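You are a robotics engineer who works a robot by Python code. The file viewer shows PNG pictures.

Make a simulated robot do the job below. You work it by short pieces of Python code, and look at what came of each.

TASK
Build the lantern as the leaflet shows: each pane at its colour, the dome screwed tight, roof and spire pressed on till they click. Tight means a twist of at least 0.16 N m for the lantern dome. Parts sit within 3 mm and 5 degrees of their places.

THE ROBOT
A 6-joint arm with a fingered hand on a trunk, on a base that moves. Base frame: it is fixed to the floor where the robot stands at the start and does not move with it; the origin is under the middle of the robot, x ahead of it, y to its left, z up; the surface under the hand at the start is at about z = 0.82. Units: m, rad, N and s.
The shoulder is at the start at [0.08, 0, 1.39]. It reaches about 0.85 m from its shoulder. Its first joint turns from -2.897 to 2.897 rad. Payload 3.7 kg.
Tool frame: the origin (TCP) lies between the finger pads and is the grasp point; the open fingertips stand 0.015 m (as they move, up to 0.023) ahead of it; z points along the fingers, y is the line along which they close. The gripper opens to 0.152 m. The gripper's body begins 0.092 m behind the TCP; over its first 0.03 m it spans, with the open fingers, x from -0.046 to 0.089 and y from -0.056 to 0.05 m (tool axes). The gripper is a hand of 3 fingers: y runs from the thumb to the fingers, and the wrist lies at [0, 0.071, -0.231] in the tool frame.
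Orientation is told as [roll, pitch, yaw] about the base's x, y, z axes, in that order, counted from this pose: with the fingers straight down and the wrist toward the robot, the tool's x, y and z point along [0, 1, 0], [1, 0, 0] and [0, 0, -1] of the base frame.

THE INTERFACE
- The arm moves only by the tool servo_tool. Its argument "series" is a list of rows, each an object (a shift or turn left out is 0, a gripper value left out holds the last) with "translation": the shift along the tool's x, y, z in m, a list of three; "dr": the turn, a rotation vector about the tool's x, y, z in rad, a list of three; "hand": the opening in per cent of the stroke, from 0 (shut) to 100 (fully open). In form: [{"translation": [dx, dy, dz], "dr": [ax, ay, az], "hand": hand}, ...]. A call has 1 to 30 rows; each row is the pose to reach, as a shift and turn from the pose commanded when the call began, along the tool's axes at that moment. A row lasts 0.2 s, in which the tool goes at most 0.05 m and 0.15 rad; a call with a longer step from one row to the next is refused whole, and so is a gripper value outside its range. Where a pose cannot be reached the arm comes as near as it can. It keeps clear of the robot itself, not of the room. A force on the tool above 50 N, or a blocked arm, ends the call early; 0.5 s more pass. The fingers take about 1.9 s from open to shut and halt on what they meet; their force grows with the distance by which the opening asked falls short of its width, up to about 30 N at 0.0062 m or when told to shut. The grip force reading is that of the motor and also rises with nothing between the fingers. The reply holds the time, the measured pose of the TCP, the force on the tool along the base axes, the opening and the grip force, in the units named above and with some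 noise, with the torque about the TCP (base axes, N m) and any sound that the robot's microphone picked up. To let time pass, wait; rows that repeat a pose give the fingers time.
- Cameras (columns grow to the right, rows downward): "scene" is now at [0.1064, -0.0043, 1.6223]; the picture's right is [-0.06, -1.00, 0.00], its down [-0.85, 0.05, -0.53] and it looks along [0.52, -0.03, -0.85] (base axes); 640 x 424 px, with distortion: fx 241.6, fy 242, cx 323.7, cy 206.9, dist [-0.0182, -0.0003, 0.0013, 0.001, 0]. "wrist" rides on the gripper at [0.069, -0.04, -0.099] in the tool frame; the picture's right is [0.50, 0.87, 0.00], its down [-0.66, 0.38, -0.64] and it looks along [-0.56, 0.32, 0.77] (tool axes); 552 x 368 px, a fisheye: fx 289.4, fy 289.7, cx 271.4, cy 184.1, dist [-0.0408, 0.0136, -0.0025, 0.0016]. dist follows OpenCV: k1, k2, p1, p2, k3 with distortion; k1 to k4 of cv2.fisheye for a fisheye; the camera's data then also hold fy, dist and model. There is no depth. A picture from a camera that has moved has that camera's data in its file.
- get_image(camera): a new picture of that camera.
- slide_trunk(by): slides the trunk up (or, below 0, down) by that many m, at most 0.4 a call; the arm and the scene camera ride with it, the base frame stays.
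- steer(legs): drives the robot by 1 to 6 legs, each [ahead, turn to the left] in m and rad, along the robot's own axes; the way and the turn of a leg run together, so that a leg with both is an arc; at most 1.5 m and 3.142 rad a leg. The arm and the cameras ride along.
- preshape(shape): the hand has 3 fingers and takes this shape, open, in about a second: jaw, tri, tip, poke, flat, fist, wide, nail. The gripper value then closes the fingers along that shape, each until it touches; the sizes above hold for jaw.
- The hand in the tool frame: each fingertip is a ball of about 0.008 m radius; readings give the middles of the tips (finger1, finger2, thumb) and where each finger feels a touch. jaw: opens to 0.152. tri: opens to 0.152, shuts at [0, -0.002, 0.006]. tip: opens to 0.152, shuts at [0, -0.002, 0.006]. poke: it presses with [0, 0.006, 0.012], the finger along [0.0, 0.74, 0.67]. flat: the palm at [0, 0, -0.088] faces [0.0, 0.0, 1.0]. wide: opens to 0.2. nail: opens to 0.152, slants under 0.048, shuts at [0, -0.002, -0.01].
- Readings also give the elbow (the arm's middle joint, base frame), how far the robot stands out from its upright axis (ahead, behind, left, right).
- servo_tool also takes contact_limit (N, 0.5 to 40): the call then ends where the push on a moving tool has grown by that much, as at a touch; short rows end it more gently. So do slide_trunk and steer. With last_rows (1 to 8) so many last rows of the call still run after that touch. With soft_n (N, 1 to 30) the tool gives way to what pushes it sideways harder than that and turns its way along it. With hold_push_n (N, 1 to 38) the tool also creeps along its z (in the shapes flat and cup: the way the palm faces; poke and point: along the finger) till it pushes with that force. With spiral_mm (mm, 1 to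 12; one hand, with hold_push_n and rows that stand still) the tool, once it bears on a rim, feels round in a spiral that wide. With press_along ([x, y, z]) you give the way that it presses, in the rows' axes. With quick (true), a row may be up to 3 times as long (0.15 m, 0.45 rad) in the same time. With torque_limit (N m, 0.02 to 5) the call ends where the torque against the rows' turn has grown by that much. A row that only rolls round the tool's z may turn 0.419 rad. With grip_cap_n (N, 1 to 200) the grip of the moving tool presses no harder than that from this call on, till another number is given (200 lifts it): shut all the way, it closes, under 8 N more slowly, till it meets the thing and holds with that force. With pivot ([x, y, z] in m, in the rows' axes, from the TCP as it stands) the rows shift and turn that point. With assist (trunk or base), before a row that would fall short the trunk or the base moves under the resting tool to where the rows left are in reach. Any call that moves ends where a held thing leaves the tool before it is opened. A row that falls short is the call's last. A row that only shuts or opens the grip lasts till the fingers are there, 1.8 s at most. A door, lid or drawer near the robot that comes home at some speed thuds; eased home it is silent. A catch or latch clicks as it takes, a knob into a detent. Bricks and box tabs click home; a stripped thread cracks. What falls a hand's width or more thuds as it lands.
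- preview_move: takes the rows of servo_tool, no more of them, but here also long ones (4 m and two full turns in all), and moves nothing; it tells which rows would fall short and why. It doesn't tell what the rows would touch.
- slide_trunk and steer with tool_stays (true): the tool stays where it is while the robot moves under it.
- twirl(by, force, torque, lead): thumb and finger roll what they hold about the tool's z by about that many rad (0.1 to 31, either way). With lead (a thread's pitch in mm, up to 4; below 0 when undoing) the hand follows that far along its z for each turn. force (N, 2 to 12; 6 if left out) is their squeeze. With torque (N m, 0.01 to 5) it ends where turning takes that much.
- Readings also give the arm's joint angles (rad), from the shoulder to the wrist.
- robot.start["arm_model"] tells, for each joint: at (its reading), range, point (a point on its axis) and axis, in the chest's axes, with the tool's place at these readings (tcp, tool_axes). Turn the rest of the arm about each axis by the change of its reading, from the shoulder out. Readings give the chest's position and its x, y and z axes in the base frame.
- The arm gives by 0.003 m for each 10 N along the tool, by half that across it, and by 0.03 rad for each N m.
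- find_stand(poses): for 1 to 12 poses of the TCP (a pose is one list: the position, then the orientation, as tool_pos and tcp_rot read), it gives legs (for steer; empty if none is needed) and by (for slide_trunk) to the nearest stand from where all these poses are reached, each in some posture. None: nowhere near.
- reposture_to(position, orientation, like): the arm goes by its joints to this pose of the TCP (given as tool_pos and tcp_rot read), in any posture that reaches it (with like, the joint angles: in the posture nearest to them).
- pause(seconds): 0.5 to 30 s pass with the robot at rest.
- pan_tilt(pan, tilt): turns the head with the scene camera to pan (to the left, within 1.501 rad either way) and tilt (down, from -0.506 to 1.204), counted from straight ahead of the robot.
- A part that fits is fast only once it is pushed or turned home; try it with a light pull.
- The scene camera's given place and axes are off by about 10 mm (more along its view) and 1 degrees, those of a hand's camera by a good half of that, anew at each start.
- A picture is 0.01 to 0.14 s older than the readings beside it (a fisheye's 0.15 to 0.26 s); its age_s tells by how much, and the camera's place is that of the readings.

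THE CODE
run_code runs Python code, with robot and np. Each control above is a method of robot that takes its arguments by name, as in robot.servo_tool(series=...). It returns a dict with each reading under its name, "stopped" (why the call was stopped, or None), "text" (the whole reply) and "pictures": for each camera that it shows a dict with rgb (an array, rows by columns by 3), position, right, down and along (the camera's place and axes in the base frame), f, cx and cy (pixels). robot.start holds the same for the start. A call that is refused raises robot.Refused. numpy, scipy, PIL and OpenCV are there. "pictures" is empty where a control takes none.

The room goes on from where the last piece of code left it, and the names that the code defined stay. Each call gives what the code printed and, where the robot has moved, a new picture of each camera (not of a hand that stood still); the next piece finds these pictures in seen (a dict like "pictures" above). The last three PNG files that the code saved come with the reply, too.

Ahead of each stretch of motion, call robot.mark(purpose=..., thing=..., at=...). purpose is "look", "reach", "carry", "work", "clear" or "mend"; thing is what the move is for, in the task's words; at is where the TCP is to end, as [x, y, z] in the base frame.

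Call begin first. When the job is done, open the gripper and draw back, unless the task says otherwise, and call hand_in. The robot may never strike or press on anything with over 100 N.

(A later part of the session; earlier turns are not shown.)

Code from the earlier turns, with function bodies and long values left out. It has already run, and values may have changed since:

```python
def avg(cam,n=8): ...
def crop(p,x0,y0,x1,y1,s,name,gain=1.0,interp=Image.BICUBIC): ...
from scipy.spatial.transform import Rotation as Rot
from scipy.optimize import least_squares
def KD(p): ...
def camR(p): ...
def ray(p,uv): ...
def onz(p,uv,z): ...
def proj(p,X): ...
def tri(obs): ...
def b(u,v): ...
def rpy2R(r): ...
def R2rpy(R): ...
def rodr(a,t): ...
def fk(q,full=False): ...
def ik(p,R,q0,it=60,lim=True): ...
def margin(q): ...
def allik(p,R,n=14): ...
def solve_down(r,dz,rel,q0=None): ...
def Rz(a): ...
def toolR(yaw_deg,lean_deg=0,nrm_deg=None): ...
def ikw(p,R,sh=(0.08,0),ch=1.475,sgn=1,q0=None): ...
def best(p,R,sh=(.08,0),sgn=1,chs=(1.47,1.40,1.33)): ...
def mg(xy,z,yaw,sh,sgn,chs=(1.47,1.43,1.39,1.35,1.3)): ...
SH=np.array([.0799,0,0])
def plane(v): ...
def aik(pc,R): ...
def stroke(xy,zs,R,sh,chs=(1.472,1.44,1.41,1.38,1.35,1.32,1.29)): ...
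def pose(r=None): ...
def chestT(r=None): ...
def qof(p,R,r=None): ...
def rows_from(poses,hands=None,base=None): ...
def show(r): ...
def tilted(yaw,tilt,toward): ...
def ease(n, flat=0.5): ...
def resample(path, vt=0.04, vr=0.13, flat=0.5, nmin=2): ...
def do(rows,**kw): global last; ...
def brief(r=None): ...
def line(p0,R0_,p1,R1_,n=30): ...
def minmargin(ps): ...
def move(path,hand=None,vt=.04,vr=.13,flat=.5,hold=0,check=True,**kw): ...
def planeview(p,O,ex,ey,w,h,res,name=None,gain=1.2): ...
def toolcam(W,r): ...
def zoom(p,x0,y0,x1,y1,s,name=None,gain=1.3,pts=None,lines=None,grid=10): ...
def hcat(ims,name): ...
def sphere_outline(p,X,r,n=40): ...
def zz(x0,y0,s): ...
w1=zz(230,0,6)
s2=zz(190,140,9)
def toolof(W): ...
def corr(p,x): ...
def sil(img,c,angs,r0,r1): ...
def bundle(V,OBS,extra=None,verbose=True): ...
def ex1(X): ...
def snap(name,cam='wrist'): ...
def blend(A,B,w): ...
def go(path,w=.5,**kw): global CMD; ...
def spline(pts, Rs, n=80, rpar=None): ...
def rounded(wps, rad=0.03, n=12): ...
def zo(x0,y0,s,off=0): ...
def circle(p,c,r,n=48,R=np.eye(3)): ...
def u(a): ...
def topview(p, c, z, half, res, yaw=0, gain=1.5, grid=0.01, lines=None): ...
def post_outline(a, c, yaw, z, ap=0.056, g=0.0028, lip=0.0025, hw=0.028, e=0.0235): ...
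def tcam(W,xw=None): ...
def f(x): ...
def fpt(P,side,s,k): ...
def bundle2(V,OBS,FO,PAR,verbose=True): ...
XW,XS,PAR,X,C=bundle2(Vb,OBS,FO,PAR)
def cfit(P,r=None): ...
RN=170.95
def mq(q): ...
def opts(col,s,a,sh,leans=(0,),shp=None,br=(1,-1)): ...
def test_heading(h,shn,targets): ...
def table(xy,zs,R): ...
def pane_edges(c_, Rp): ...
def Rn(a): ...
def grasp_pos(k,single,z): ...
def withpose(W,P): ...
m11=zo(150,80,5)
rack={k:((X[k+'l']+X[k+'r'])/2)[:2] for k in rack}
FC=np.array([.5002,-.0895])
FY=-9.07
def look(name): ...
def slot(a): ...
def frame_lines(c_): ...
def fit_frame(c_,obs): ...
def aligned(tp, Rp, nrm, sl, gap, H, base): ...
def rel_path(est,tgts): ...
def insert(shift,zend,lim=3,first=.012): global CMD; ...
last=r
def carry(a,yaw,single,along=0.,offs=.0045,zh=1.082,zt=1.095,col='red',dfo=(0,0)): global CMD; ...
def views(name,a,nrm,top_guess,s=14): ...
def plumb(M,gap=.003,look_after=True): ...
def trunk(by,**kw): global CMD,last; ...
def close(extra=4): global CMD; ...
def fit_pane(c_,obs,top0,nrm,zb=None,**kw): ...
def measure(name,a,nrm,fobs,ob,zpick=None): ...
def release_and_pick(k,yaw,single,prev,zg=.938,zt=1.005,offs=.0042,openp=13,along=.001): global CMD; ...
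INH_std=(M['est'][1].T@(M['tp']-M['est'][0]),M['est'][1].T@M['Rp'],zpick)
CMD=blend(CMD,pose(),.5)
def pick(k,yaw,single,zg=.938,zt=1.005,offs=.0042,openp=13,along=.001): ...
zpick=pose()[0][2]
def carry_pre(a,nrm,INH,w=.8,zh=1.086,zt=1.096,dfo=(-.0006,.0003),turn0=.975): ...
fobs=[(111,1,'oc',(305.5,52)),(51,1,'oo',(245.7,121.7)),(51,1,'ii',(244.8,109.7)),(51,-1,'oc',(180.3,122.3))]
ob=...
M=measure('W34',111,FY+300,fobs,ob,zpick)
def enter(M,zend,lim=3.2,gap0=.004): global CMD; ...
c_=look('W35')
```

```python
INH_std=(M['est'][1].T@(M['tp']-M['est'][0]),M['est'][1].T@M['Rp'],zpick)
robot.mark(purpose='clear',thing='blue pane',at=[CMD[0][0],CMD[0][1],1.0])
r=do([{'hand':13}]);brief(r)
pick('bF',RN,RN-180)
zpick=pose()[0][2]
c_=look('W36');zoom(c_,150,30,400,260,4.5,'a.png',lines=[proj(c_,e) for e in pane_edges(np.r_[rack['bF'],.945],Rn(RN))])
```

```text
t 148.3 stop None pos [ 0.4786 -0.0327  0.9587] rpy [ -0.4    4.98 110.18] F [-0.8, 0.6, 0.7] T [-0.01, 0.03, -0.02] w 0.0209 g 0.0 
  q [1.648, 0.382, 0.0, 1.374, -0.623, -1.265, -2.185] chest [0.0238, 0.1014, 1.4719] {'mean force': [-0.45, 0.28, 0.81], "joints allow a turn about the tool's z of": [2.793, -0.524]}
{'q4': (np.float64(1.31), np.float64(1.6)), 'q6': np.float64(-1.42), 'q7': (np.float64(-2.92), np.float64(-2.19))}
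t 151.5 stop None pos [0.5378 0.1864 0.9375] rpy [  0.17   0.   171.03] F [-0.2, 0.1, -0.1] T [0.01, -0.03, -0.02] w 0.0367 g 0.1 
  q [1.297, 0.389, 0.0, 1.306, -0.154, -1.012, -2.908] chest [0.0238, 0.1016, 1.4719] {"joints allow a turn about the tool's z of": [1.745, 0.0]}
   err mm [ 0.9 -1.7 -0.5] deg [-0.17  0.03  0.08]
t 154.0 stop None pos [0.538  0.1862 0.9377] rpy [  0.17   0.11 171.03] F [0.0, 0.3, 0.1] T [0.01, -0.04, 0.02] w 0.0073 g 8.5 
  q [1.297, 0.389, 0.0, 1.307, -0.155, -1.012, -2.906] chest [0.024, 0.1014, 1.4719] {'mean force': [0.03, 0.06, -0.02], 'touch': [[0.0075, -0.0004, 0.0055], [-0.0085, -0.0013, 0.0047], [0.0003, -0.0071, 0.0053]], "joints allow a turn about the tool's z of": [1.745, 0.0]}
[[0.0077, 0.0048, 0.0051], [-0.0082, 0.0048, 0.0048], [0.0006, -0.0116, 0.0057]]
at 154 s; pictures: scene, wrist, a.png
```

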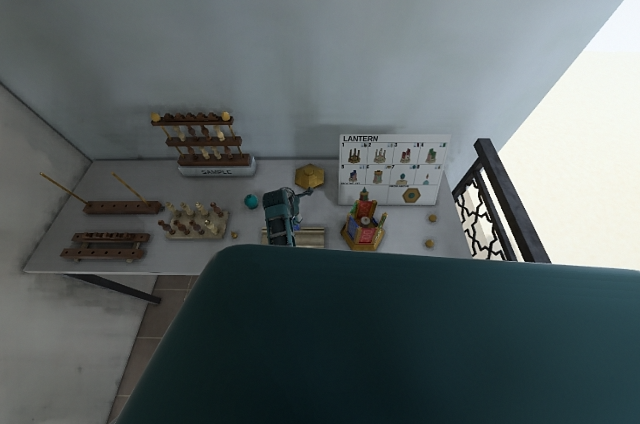

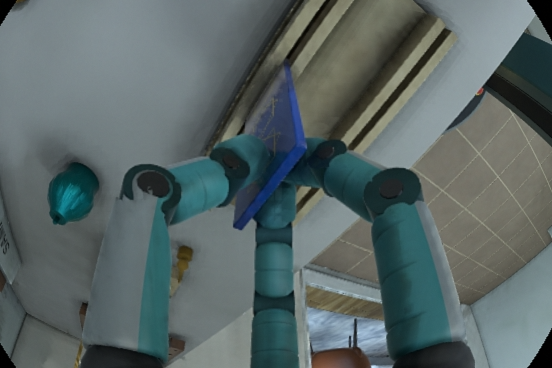

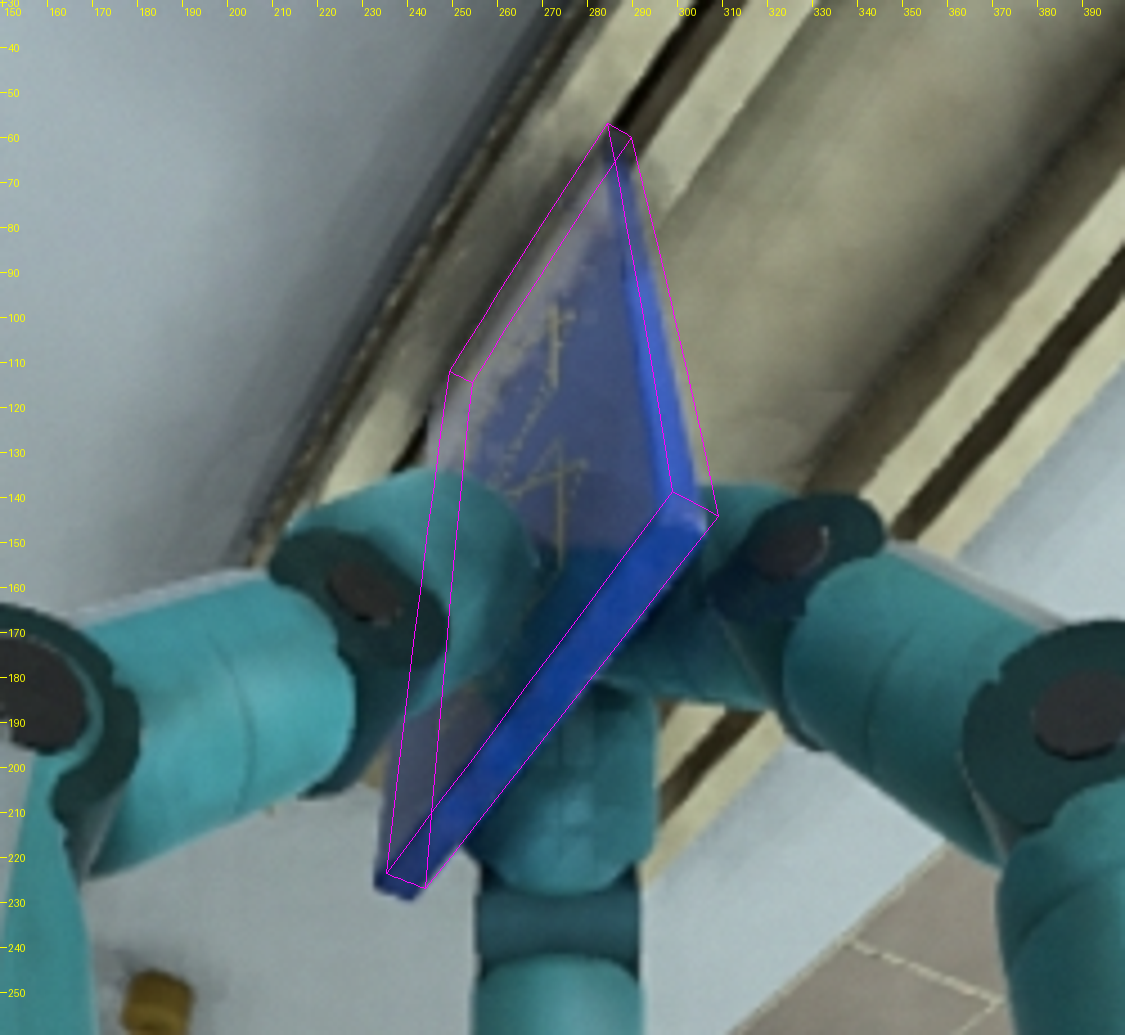

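```python
carry_pre(-69,FY+300,INH_std,w=1.,zh=1.084,zt=1.094,dfo=(0,0),turn0=.968)
c_=views('W37',-69,FY+300,np.r_[slot(-69),CMD[0][2]+.007])
```

```text
{'q4': (np.float64(1.29), np.float64(1.64)), 'q6': np.float64(-1.59), 'q7': (np.float64(-2.92), np.float64(-2.46))}
t 158.3 stop None pos [ 0.5192 -0.136   1.0833] rpy [ -0.29   5.1  110.24] F [-0.6, 1.0, -0.2] T [0.01, -0.01, -0.04] w 0.0069 g 7.9 
  q [1.82, 0.7, 0.0, 1.283, -0.504, -1.368, -2.457] chest [0.0238, 0.1015, 1.4719] {'mean force': [0.23, 0.27, -0.39], 'touch': [[0.0056, -0.0006, 0.0065], [-0.006, -0.0008, 0.0054], [0.0003, -0.0072, 0.0062]], "joints allow a turn about the tool's z of": [1.222, -0.524]}
   err mm [ 0.7  0.3 -0.7] deg [-0.08  0.17 -0.17]
[[0.0069, 0.0045, 0.005], [-0.0072, 0.0037, 0.0041], [0.0006, -0.0116, 0.0057]]
at 158 s; pictures: scene, wrist, a.png, b.png, c.png
```

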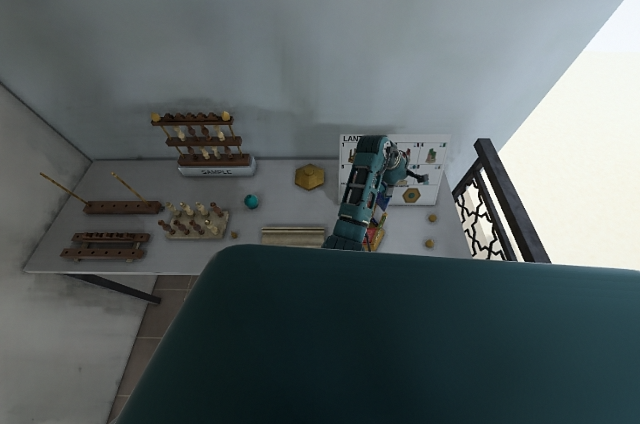

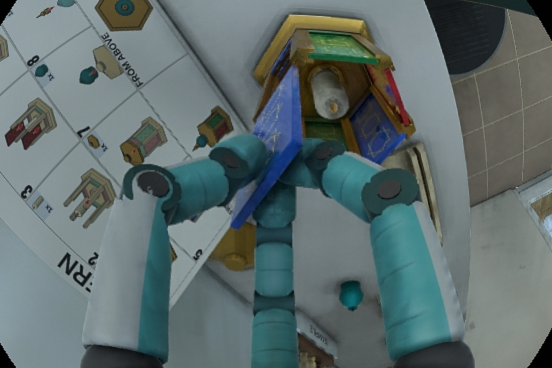

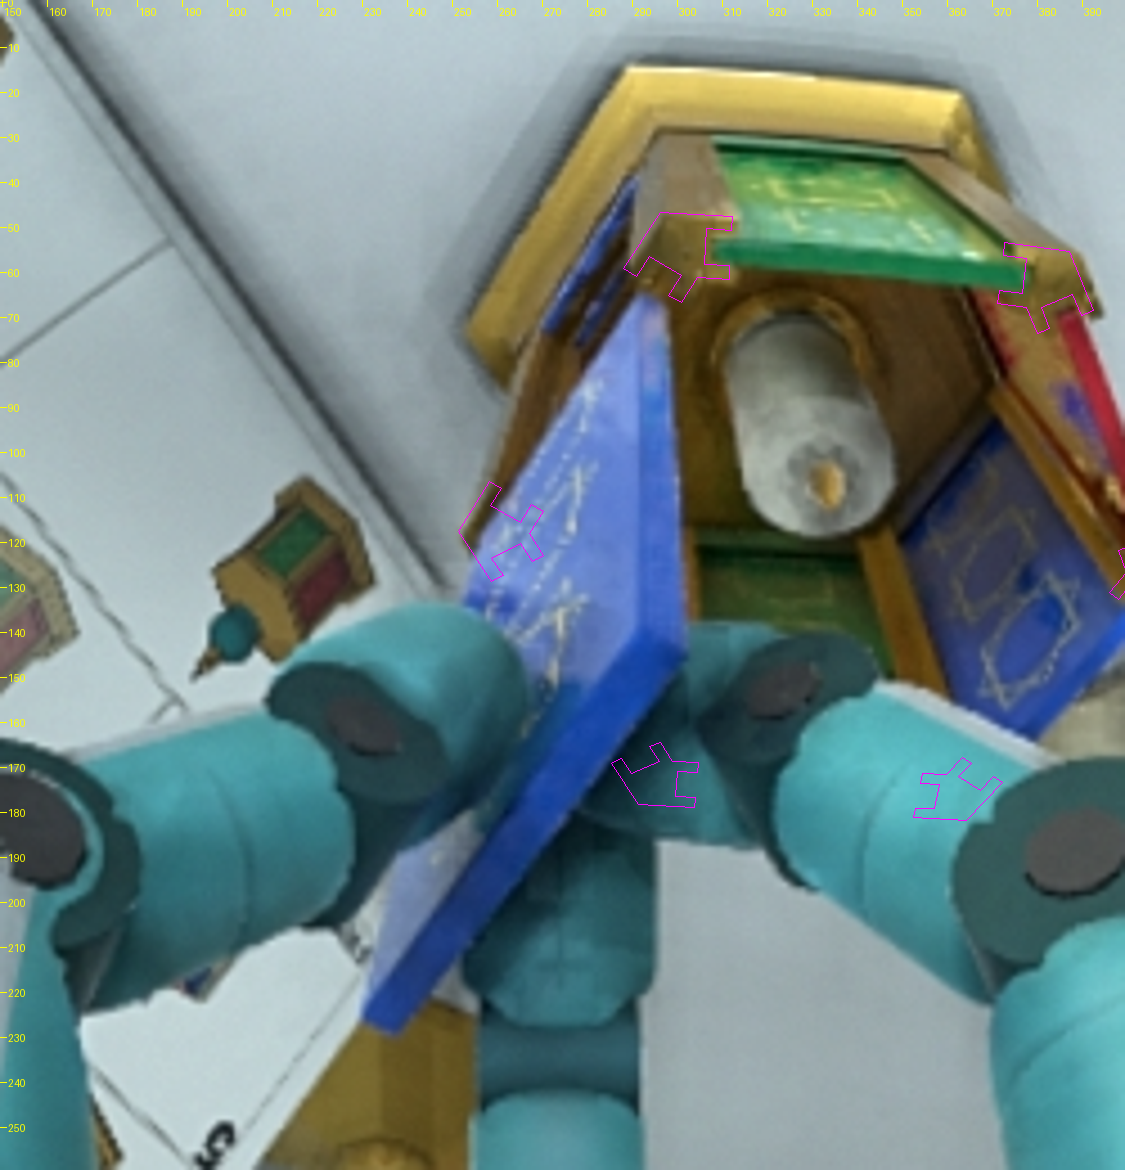

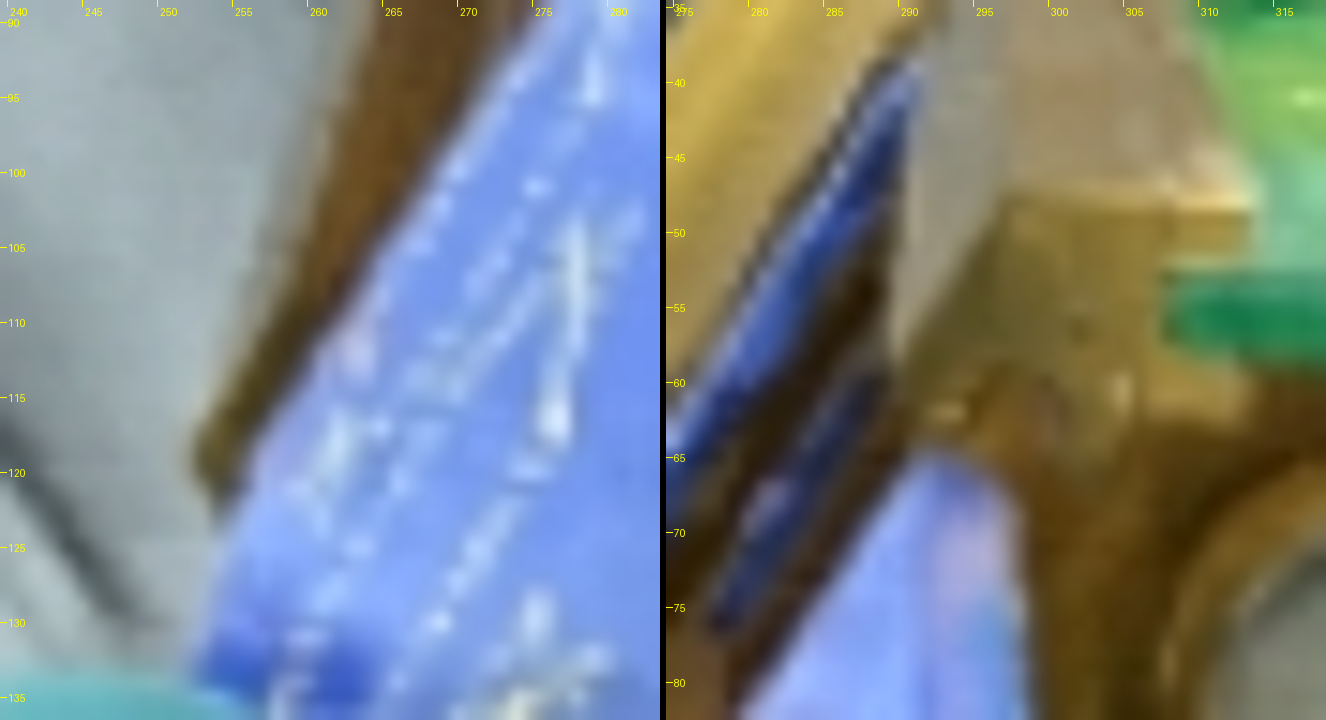

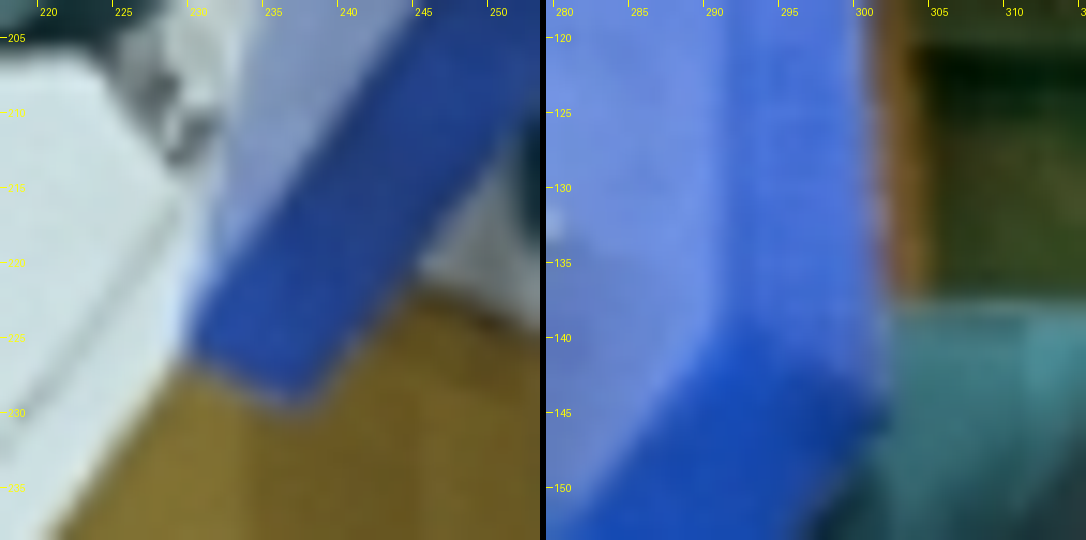

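```python
fobs=[(291,-1,'oc',(297.5,47.5)),(231,1,'oo',(313.7,48.2)),(231,1,'ii',(313.2,62.7)),(291,-1,'oo',(289.3,59.8)),(291,1,'oc',(251.8,119.3))]
ob=[(1,-1,0,(291.2,139.2)),(-1,-1,0,(302.3,145)),(1,1,0,(229,226.3)),(-1,1,0,(237.8,230.5)),(1,-1,1,(291.5,63.8)),(-1,-1,1,(297.3,66.8)),
('L',(1,-1,1),(1,1,1),(279.2,82)),('L',(1,-1,1),(1,1,1),(270.5,96)),('L',(1,-1,1),(1,1,1),(259.5,113)),('L',(1,1,0),(1,1,1),(252.2,131))]
M=measure('W37',-69,FY+300,fobs,ob,zpick)
d=Rn(M['nrm']).T@(M['bc']-M['sl'])
if np.abs(d[:2]).max()<.005:
    r=enter(M,zpick+.016)
    c_=look('W38');zoom(c_,150,30,400,260,4.5,'a.png',gain=1.5,grid=20)
```

```text
frame offset mm [-0.42  1.02  0.8 ] res 1.3
pane top [ 0.5217 -0.1405  1.0933] bottom [ 0.5236 -0.1405  0.9743] rot deg (about normal, along, up) [ 0.84 -0.3  -0.37] dims [0.0048 0.054  0.119 ] res [ 0.4 -0.3  0.   0.6 -0.6 -0.  -0.1 -0.4 -0.2 -0.5 -1.   0.2  0.4 -0.6  0.  -1.3  0.7  0.5  0.5  0.   0.4]
bottom-slot (normal,along,up) mm [1.5  3.65 6.95]  top [  0.87   1.9  125.96]
target [ 0.5166 -0.136   1.0808] [  0.4706   4.8005 110.7589] touch z 1.076759416515573 28 0.9537 {'q4': (np.float64(0.83), np.float64(1.28)), 'q6': np.float64(-1.37), 'q7': (np.float64(-2.47), np.float64(-2.2))}
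t 164.2 stop stopped in row 25: the force on the tool changed by as much as was asked; the commanded pose now lies on the row's line, as far along as the tool got pos [ 0.5165 -0.1363  0.9752] rpy [  0.4    4.7  110.87] F [0.1, -2.0, -0.9] T [-0.02, -0.02, -0.01] w 0.0069 g 8.1 
  q [1.822, 0.663, 0.0, 0.942, -0.574, -1.049, -2.271] chest [0.0237, 0.0999, 1.4731] {'touch': [[0.0053, 0.0, 0.0051], [-0.0042, -0.0003, 0.0033], [-0.001, -0.0074, 0.0059]], "joints allow a turn about the tool's z of": [0.698, -0.524], 'stopped in row 25': "the force on the tool changed by as much as was asked; the commanded pose now lies on the row's line, as far along as the tool got"}
[[0.0069, 0.0045, 0.005], [-0.0072, 0.0037, 0.0041], [-0.0002, -0.013, 0.0071]]
at 164 s; pictures: scene, wrist, a.png
```

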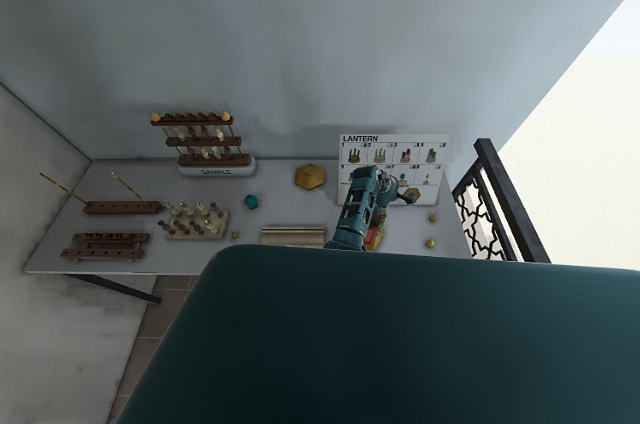

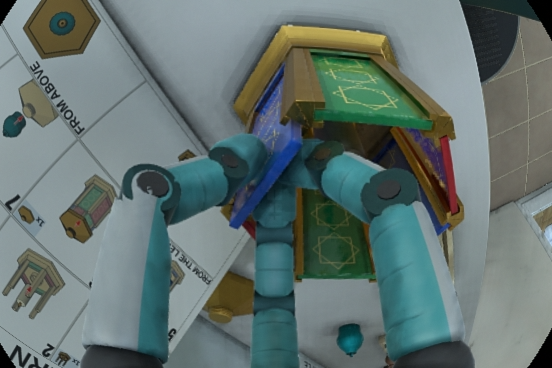

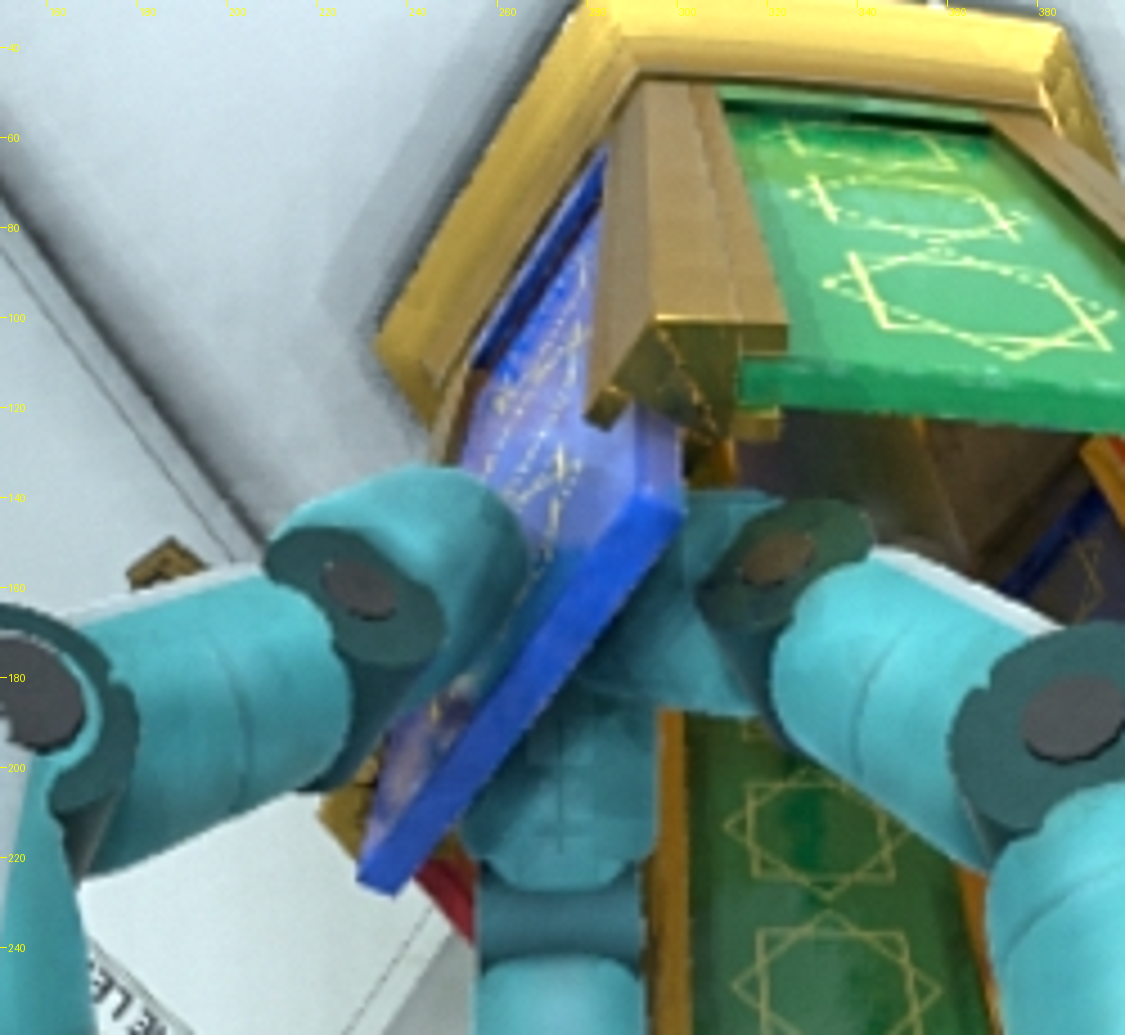

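```python
r=insert(np.r_[.0008*u(280),0],zpick+.015,lim=4,first=0)
c_=look('W39');zoom(c_,150,30,400,260,4.5,'a.png',gain=1.5,grid=20)
hcat([zoom(C['W18'],0,70,70,200,6,gain=1.6),zoom(C['W12'],20,190,120,285,8,gain=1.6)],'b.png')
hcat([zoom(C['W18'],180,200,250,290,7,gain=1.8),zoom(C['W36'],40,150,110,235,7,gain=1.8),zoom(C['W36'],160,235,210,300,7,gain=1.8)],'c.png')
```

```text
t 166.0 stop stopped in row 6: the force on the tool changed by as much as was asked; the commanded pose now lies on the row's line, as far along as the tool got pos [ 0.5158 -0.1384  0.9587] rpy [  0.4    4.7  110.87] F [0.1, -0.5, 1.8] T [0.01, -0.04, 0.0] w 0.007 g 8.6 
  q [1.824, 0.681, 0.0, 0.845, -0.6, -0.981, -2.218] chest [0.0238, 0.0997, 1.4737] {'touch': [[0.0049, 0.0007, 0.0048], [-0.0056, -0.0001, 0.0051], [0.0006, -0.007, 0.0062]], "joints allow a turn about the tool's z of": [0.524, -0.524], 'stopped in row 6': "the force on the tool changed by as much as was asked; the commanded pose now lies on the row's line, as far along as the tool got"}
[[0.0069, 0.0045, 0.005], [-0.0072, 0.0037, 0.0041], [-0.0002, -0.013, 0.0071]]
at 166 s; pictures: scene, wrist, a.png, b.png, c.png
```

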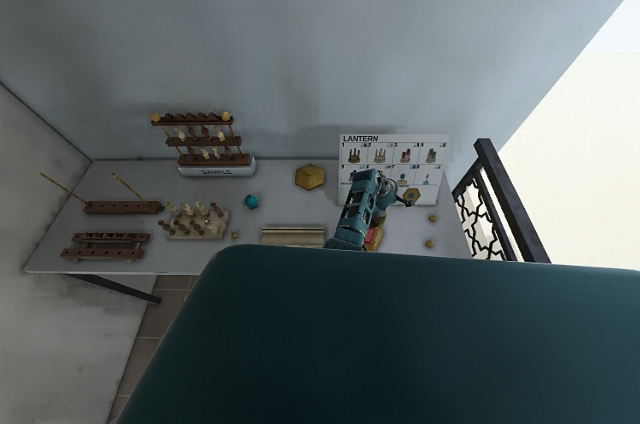

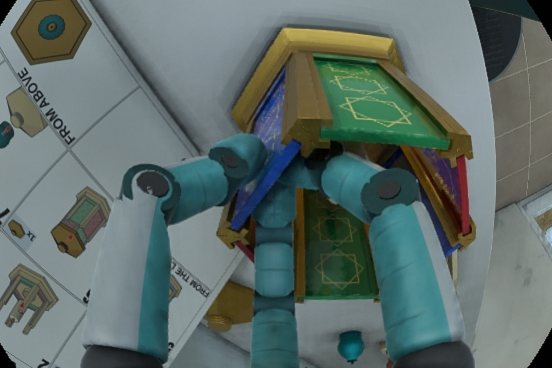

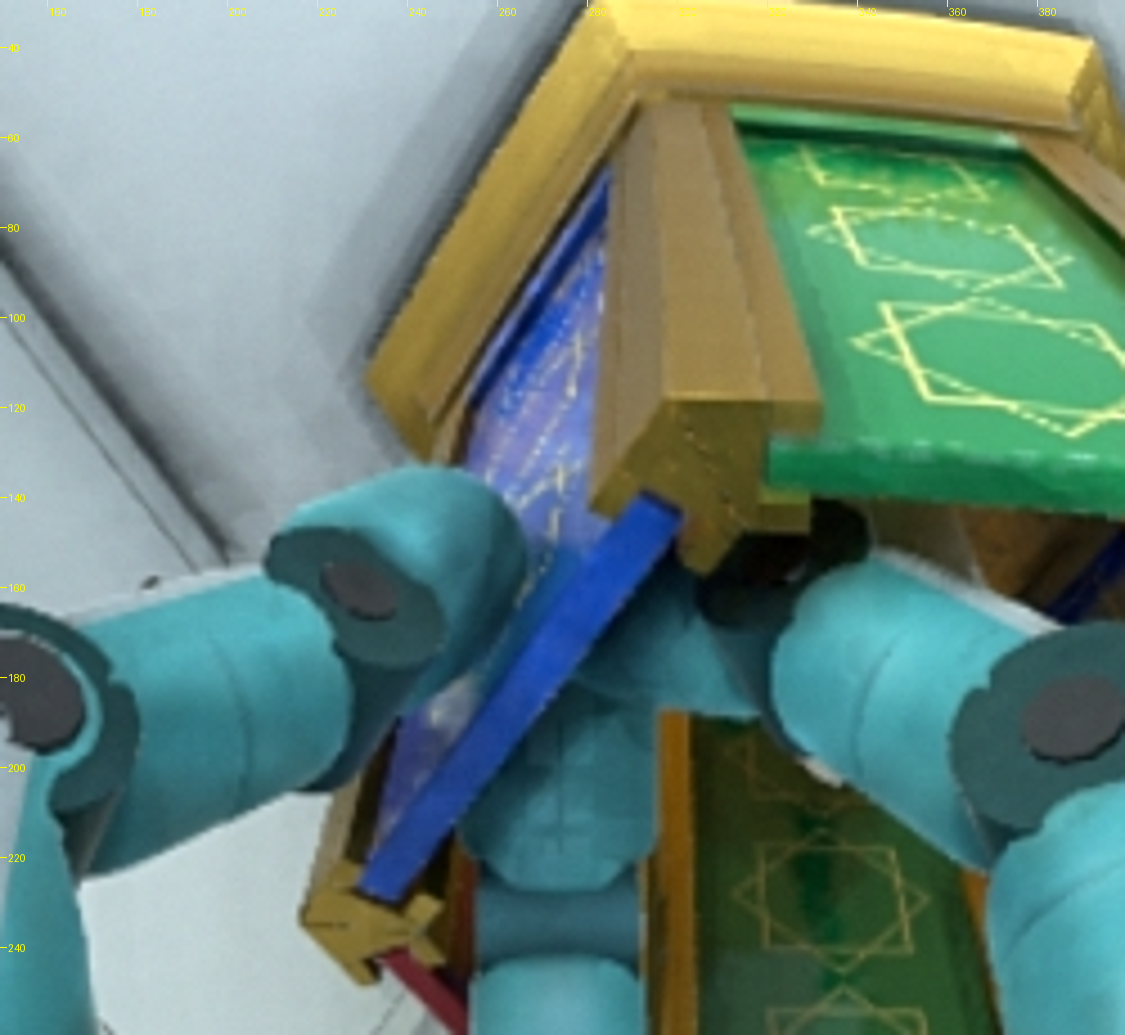

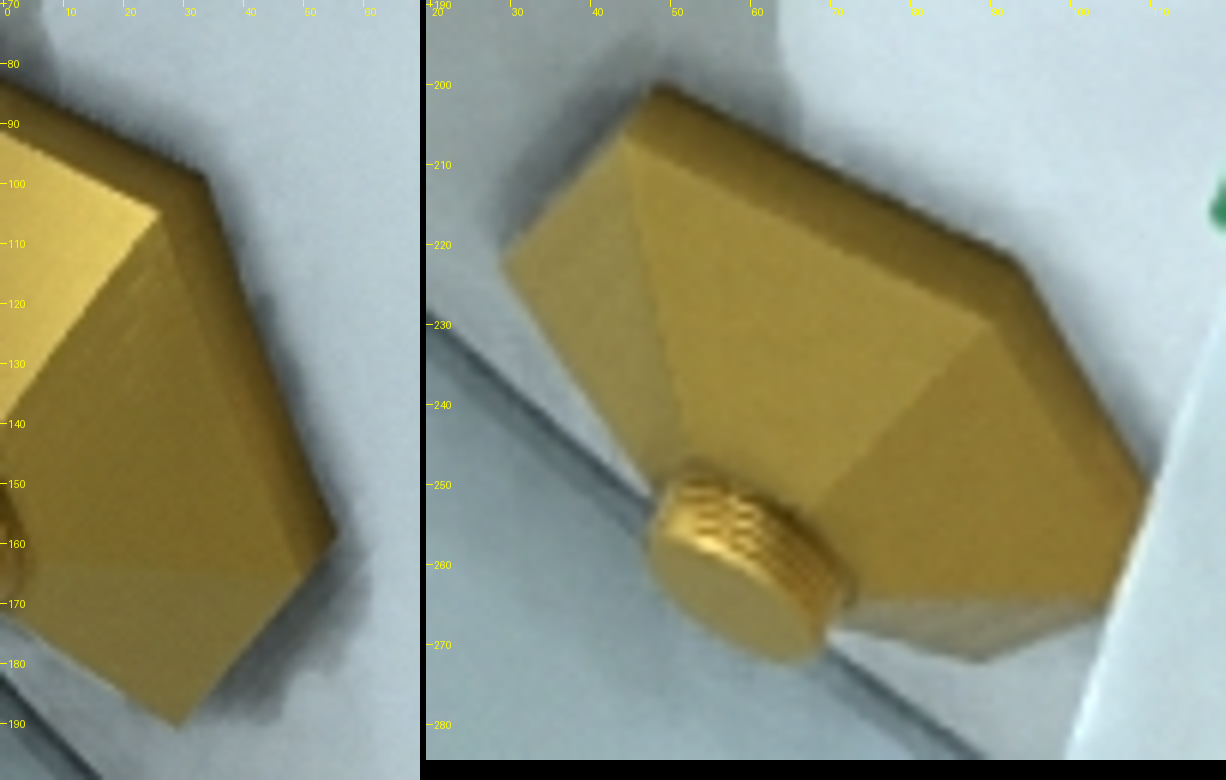

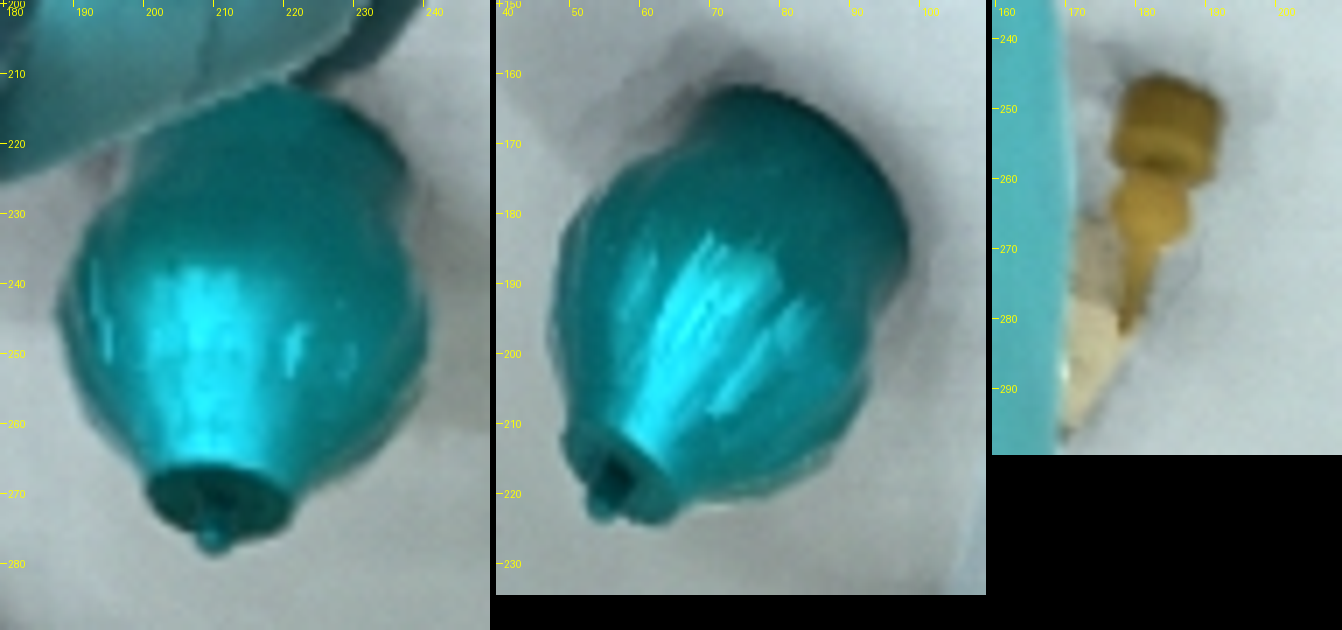

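```python
r12=zo(20,190,8,426);r18=zo(0,70,6);z25=zo(0,0,2.5)
RO=[('W12',230,'b',r12(657,83)),('W12',230,'t',r12(625,133)),('W12',170,'b',r12(1020,262)),('W12',170,'t',r12(993,322)),('W12',290,'t',r12(500,262)),('W12',50,'t',r12(980,663)),('W12',0,'n',r12(738,603)),
('W18',170,'b',r18(207,175)),('W18',170,'t',r18(160,212)),('W18',110,'b',r18(337,533)),('W18',110,'t',r18(302,570)),('W18',50,'t',r18(178,730)),
('W0',0,'n',z25(878,686)),('S',0,'n',s2(950,170)),('W2',0,'n',z25(543,675)),('W1',230,'b',z25(297,117)),('W1',170,'b',z25(387,187)),('W1',110,'b',z25(390,290))]
def rpt(x,a,k):
    cx,cy,yaw,R_,zb,zt,zn=x
    if k=='n': return np.array([cx,cy,zn])
    return np.r_[np.array([cx,cy])+R_*u(a+yaw),zb if k=='b' else zt]
s=least_squares(lambda x:np.concatenate([proj(C[v],rpt(x,a,k))[0]-uv for v,a,k,uv in RO]),[.816,.087,0,.076,.82,.832,.866],x_scale=[.01,.01,10,.01,.01,.01,.01],loss='soft_l1');print(s.x,s.fun.round(1));RF=s.x
def ringl(c_,xy,z,r_): return circle(c_,np.r_[xy,z],r_)
L=[ringl(C['W12'],RF[:2],z,.019) for z in (RF[6],RF[6]-.012)]+[proj(C['W12'],[rpt(RF,a,k) for a in range(50,420,60)]) for k in 'bt']
im1=zoom(C['W12'],20,190,120,285,8,gain=1.6,lines=L)
d18=zo(180,200,7);d36=zo(40,150,7,496);sp36=zo(160,235,7,992)
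DT,e=tri([(C['W18'],d18(218,503)),(C['W36'],d36(618,472)),(C['W11'],m11(449,1155)),(C['W1'],w1(68,1258))]);print('dome top face',DT,e)
DP,e=tri([(C['W18'],d18(213,543)),(C['W36'],d36(602,510)),(C['W11'],m11(449,1172)),(C['W0'],z25(1073,382))]);print('dome pin tip',DP,e)
prof=[(.821,.022),(.833,.022),(.845,.026),(.852,.026),(DT[2],.01)]
hcat([im1,zoom(C['W18'],180,200,250,290,7,gain=1.8,lines=[ringl(C['W18'],DT[:2],z,r_) for z,r_ in prof])],'a.png')
ST,e=tri([(C['W36'],sp36(1127,333)),(C['W11'],m11(957,1062)),(C['W0'],z25(947,70)),(C['W1'],z25(841,553))]);print('spire tip',ST,e)
hcat([zoom(C['W11'],322,255,355,298,14,gain=1.6,grid=5),zoom(C['W0'],348,5,385,40,14,gain=1.8,grid=5),zoom(C['W1'],323,188,353,228,14,gain=1.8,grid=5)],'b.png')
```

```text
[0.8156 0.0889 0.546  0.0761 0.8201 0.8329 0.8676] [-0.5 -0.1 -0.8  0.2 -0.8  0.1 -1.  -0.2 -0.5  0.3 -0.6 -0.2 -0.3 -3.2 -0.3  0.3  0.3 -0.2  0.2  0.2  0.5  0.8  0.5 -1.   0.8  0.6 -0.4 -0.1  0.9  0.7  1.7
  0.5  0.9  1.3  0.8 -1.9]
dome top face [0.7077 0.3526 0.8803] [[0.0, -2.1], [0.3, -0.8], [0.2, 0.5], [-0.4, 1.2]]
dome pin tip [0.7069 0.3531 0.8871] [[0.9, -2.2], [0.5, -0.9], [0.6, 0.8], [1.3, 1.8]]
spire tip [0.5638 0.4244 0.867 ] [[0.3, -1.6], [0.3, -0.2], [-0.8, -0.1], [-0.6, 1.5]]
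at 166 s; pictures: a.png, b.png
```

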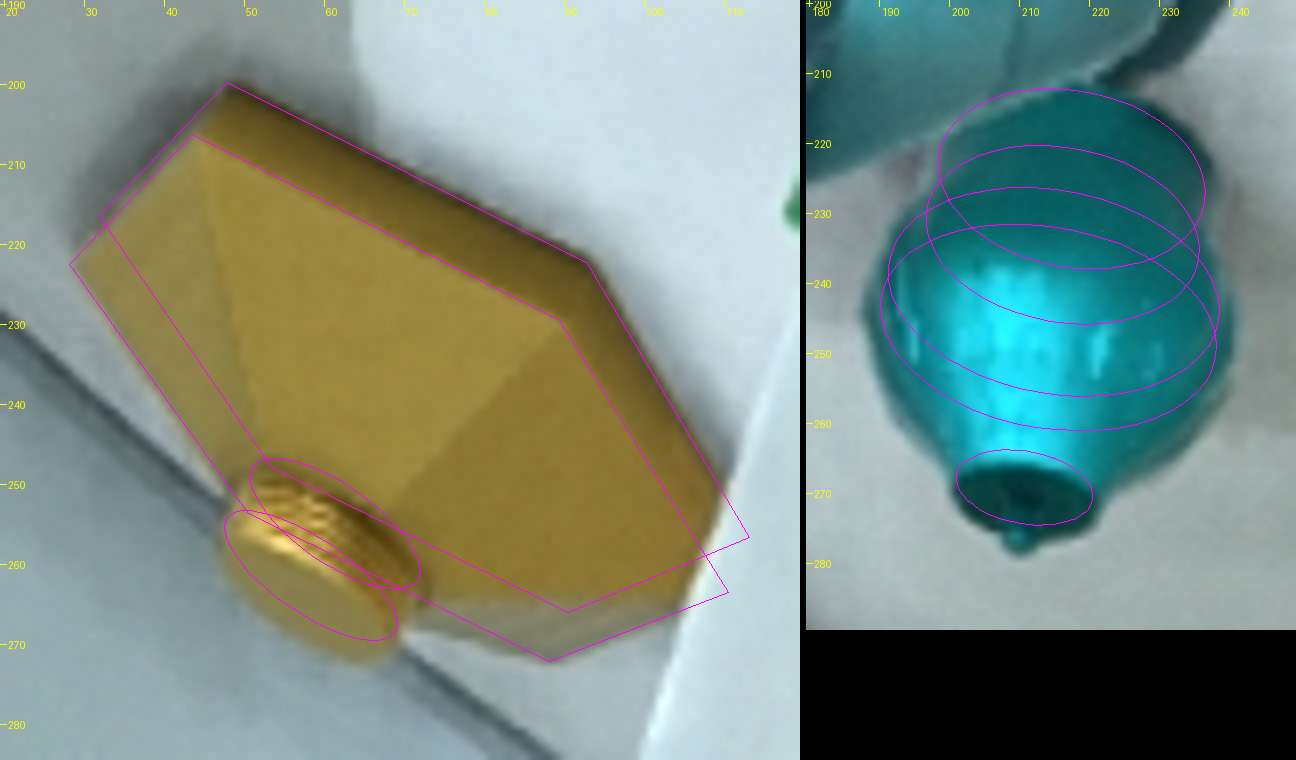

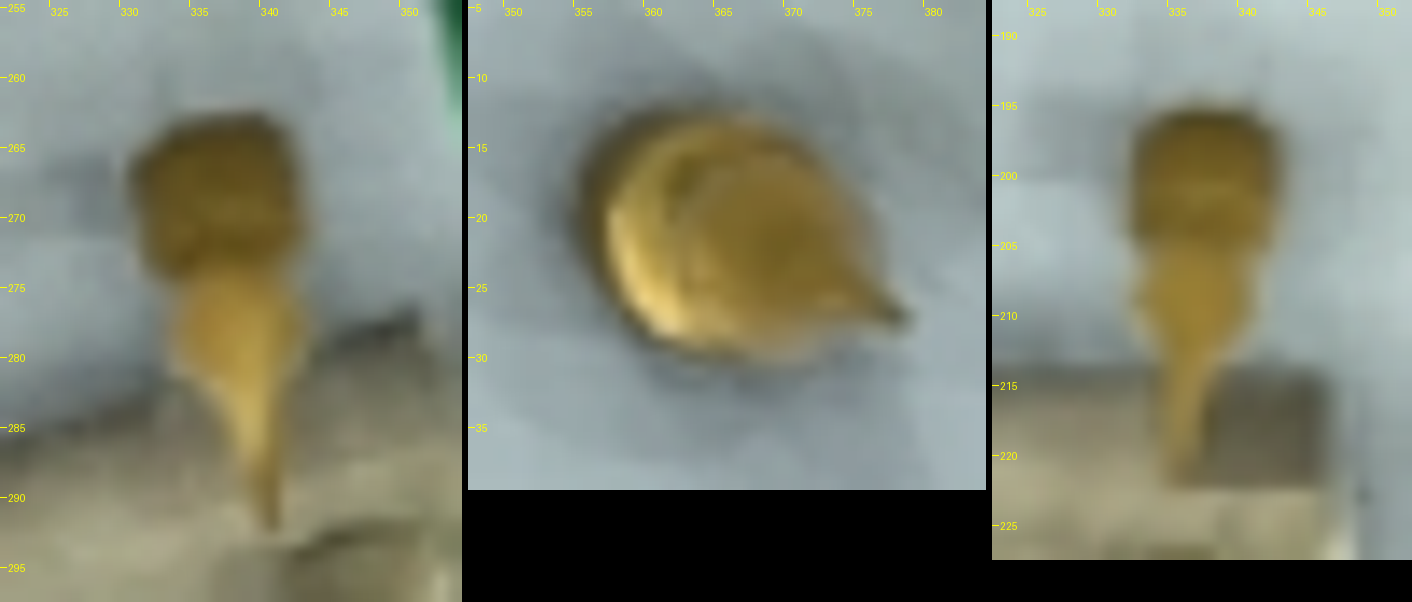

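```python
print('wall foot',onz(C['S'],[(250,146),(280,148),(320,151)],.82))
sh2=np.array([.235,.32])
def tab(name,xy,zs,yaws,chs):
    for y in yaws:
        print(name,'yaw',y,[(ch,round(float(stroke(xy,zs,toolR(y),sh2,(ch,))[0]),2)) for ch in chs])
tab('roof hover',RF[:2],(1.04,),(120,130,140),(1.472,1.44))
tab('roof',RF[:2],(.87,),(120,130,140),(1.33,1.3,1.27,1.24))
tab('frame',FC,(1.0,1.04),(20,40,60,80,100,110),(1.472,1.44,1.4))
tab('frame top',FC,(1.07,1.1),(40,60,80,100),(1.472,))
tab('dome',DT[:2],(.85,.93),(110,130,150,165),(1.472,1.42,1.38))
tab('spire',ST[:2],(.835,.9),(100,120,140,165),(1.472,1.42))
c,Rc=chestT();h0=np.degrees(np.arctan2(Rc[1,0],Rc[0,0]))
def arc_end(x):
    L_,th=x;ch=L_*np.sinc(th/2/np.pi);return c[:2]+ch*u(h0+np.degrees(th)/2)+.08*u(h0+np.degrees(th))
leg=least_squares(lambda x:arc_end(x)-sh2,[.23,-.8]).x;print(leg,h0,h0+np.degrees(leg[1]))
```

```text
wall foot [[ 0.9514  0.3054  0.82  ]
 [ 0.9293  0.1635  0.82  ]
 [ 0.8988 -0.0216  0.82  ]]
roof hover yaw 120 [(1.472, 0.04), (1.44, 0.16)]
roof hover yaw 130 [(1.472, 0.14), (1.44, 0.22)]
roof hover yaw 140 [(1.472, 0.18), (1.44, 0.25)]
roof yaw 120 [(1.33, -1.0), (1.3, 0.05), (1.27, 0.16), (1.24, 0.22)]
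roof yaw 130 [(1.33, -1.0), (1.3, 0.14), (1.27, 0.22), (1.24, 0.27)]
roof yaw 140 [(1.33, 0.08), (1.3, 0.19), (1.27, 0.25), (1.24, 0.24)]
frame yaw 20 [(1.472, -0.0), (1.44, -0.08), (1.4, -0.16)]
frame yaw 40 [(1.472, 0.16), (1.44, 0.08), (1.4, -0.0)]
frame yaw 60 [(1.472, 0.32), (1.44, 0.24), (1.4, 0.15)]
frame yaw 80 [(1.472, 0.47), (1.44, 0.38), (1.4, 0.28)]
frame yaw 100 [(1.472, 0.27), (1.44, 0.24), (1.4, 0.21)]
frame yaw 110 [(1.472, 0.09), (1.44, 0.08), (1.4, 0.06)]
frame top yaw 40 [(1.472, 0.02)]
frame top yaw 60 [(1.472, 0.18)]
frame top yaw 80 [(1.472, 0.31)]
frame top yaw 100 [(1.472, 0.22)]
dome yaw 110 [(1.472, 0.08), (1.42, 0.32), (1.38, 0.25)]
dome yaw 130 [(1.472, 0.23), (1.42, 0.4), (1.38, 0.41)]
dome yaw 150 [(1.472, 0.31), (1.42, 0.45), (1.38, 0.48)]
dome yaw 165 [(1.472, 0.3), (1.42, 0.25), (1.38, 0.21)]
spire yaw 100 [(1.472, 0.16), (1.42, 0.01)]
spire yaw 120 [(1.472, 0.36), (1.42, 0.21)]
spire yaw 140 [(1.472, 0.54), (1.42, 0.42)]
spire yaw 165 [(1.472, 0.58), (1.42, 0.53)]
[ 0.2377 -0.8539] 76.90317525218818 27.976905167339417
at 166 s; pictures: none, as the robot has not moved
```

```python
robot.mark(purpose='clear',thing='blue pane',at=[FC[0],FC[1],1.03])
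r=do([{'hand':13}]);brief(r)
p0,R=CMD;Rf=toolR(100.4)
path=rounded([CMD,(np.r_[p0[:2],1.005],R),(np.r_[FC,1.03],Rf)],.02)
go(path,vt=.025,hand=lambda s:13+29*np.clip((s-.5)*2,0,1))
robot.mark(purpose='reach',thing='roof',at=[RF[0],RF[1],.871])
r=robot.steer(legs=[[float(leg[0]),float(leg[1])]],tool_stays=True);last=r;brief(r)
c,Rc=chestT();sh=(c+Rc@SH)[:2];print('shoulder',sh,r['robot x, y, heading'])
r=robot.pan_tilt(pan=-1.0,tilt=1.1);last=r;brief(r)
CMD=blend(CMD,pose(),.7)
c_=look('W40');zoom(c_,140,0,410,230,5,'a.png',lines=frame_lines(c_))
```

```text
t 167.2 stop None pos [ 0.5159 -0.1382  0.9583] rpy [  0.4    4.7  110.87] F [-0.9, -0.1, 0.8] T [0.01, -0.03, 0.01] w 0.0208 g 0.1 
  q [1.824, 0.679, 0.0, 0.845, -0.6, -0.981, -2.218] chest [0.0241, 0.0996, 1.4738] {'mean force': [-0.32, 0.4, 0.66], "joints allow a turn about the tool's z of": [0.524, -0.524]}
t 168.7 stop None pos [ 0.4989 -0.0911  1.0299] rpy [ -0.17   0.11 100.21] F [-0.3, -0.5, 0.6] T [0.0, -0.02, 0.0] w 0.0625 g 0.0 
  q [1.763, 0.616, 0.0, 1.26, -0.564, -1.454, -2.225] chest [0.0243, 0.0994, 1.4738] {"joints allow a turn about the tool's z of": [1.222, -0.698]}
   err mm [-1.3 -1.6 -0.1] deg [-0.08 -0.19 -0.19]
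t 176.2 stop None pos [ 0.4979 -0.0906  1.0294] rpy [  0.17   0.06 100.21] F [0.1, 0.1, 0.1] T [0.01, 0.02, 0.02] w 0.064 g 0.0 
  q [1.424, 0.426, 0.0, 1.599, -0.295, -1.386, -2.731] chest [0.1638, 0.2838, 1.4728] {}
shoulder [0.2345 0.321 ] [0.1686, 0.2909, 0.493]
t 177.5 stop None pos [ 0.4982 -0.0906  1.0296] rpy [  0.17   0.06 100.32] F [-0.3, -0.2, 0.1] T [-0.04, -0.02, 0.01] w 0.064 g 0.2 
  q [1.424, 0.428, 0.0, 1.597, -0.293, -1.386, -2.731] chest [0.1635, 0.2835, 1.4728] {}
at 178 s; pictures: scene, wrist, a.png
```

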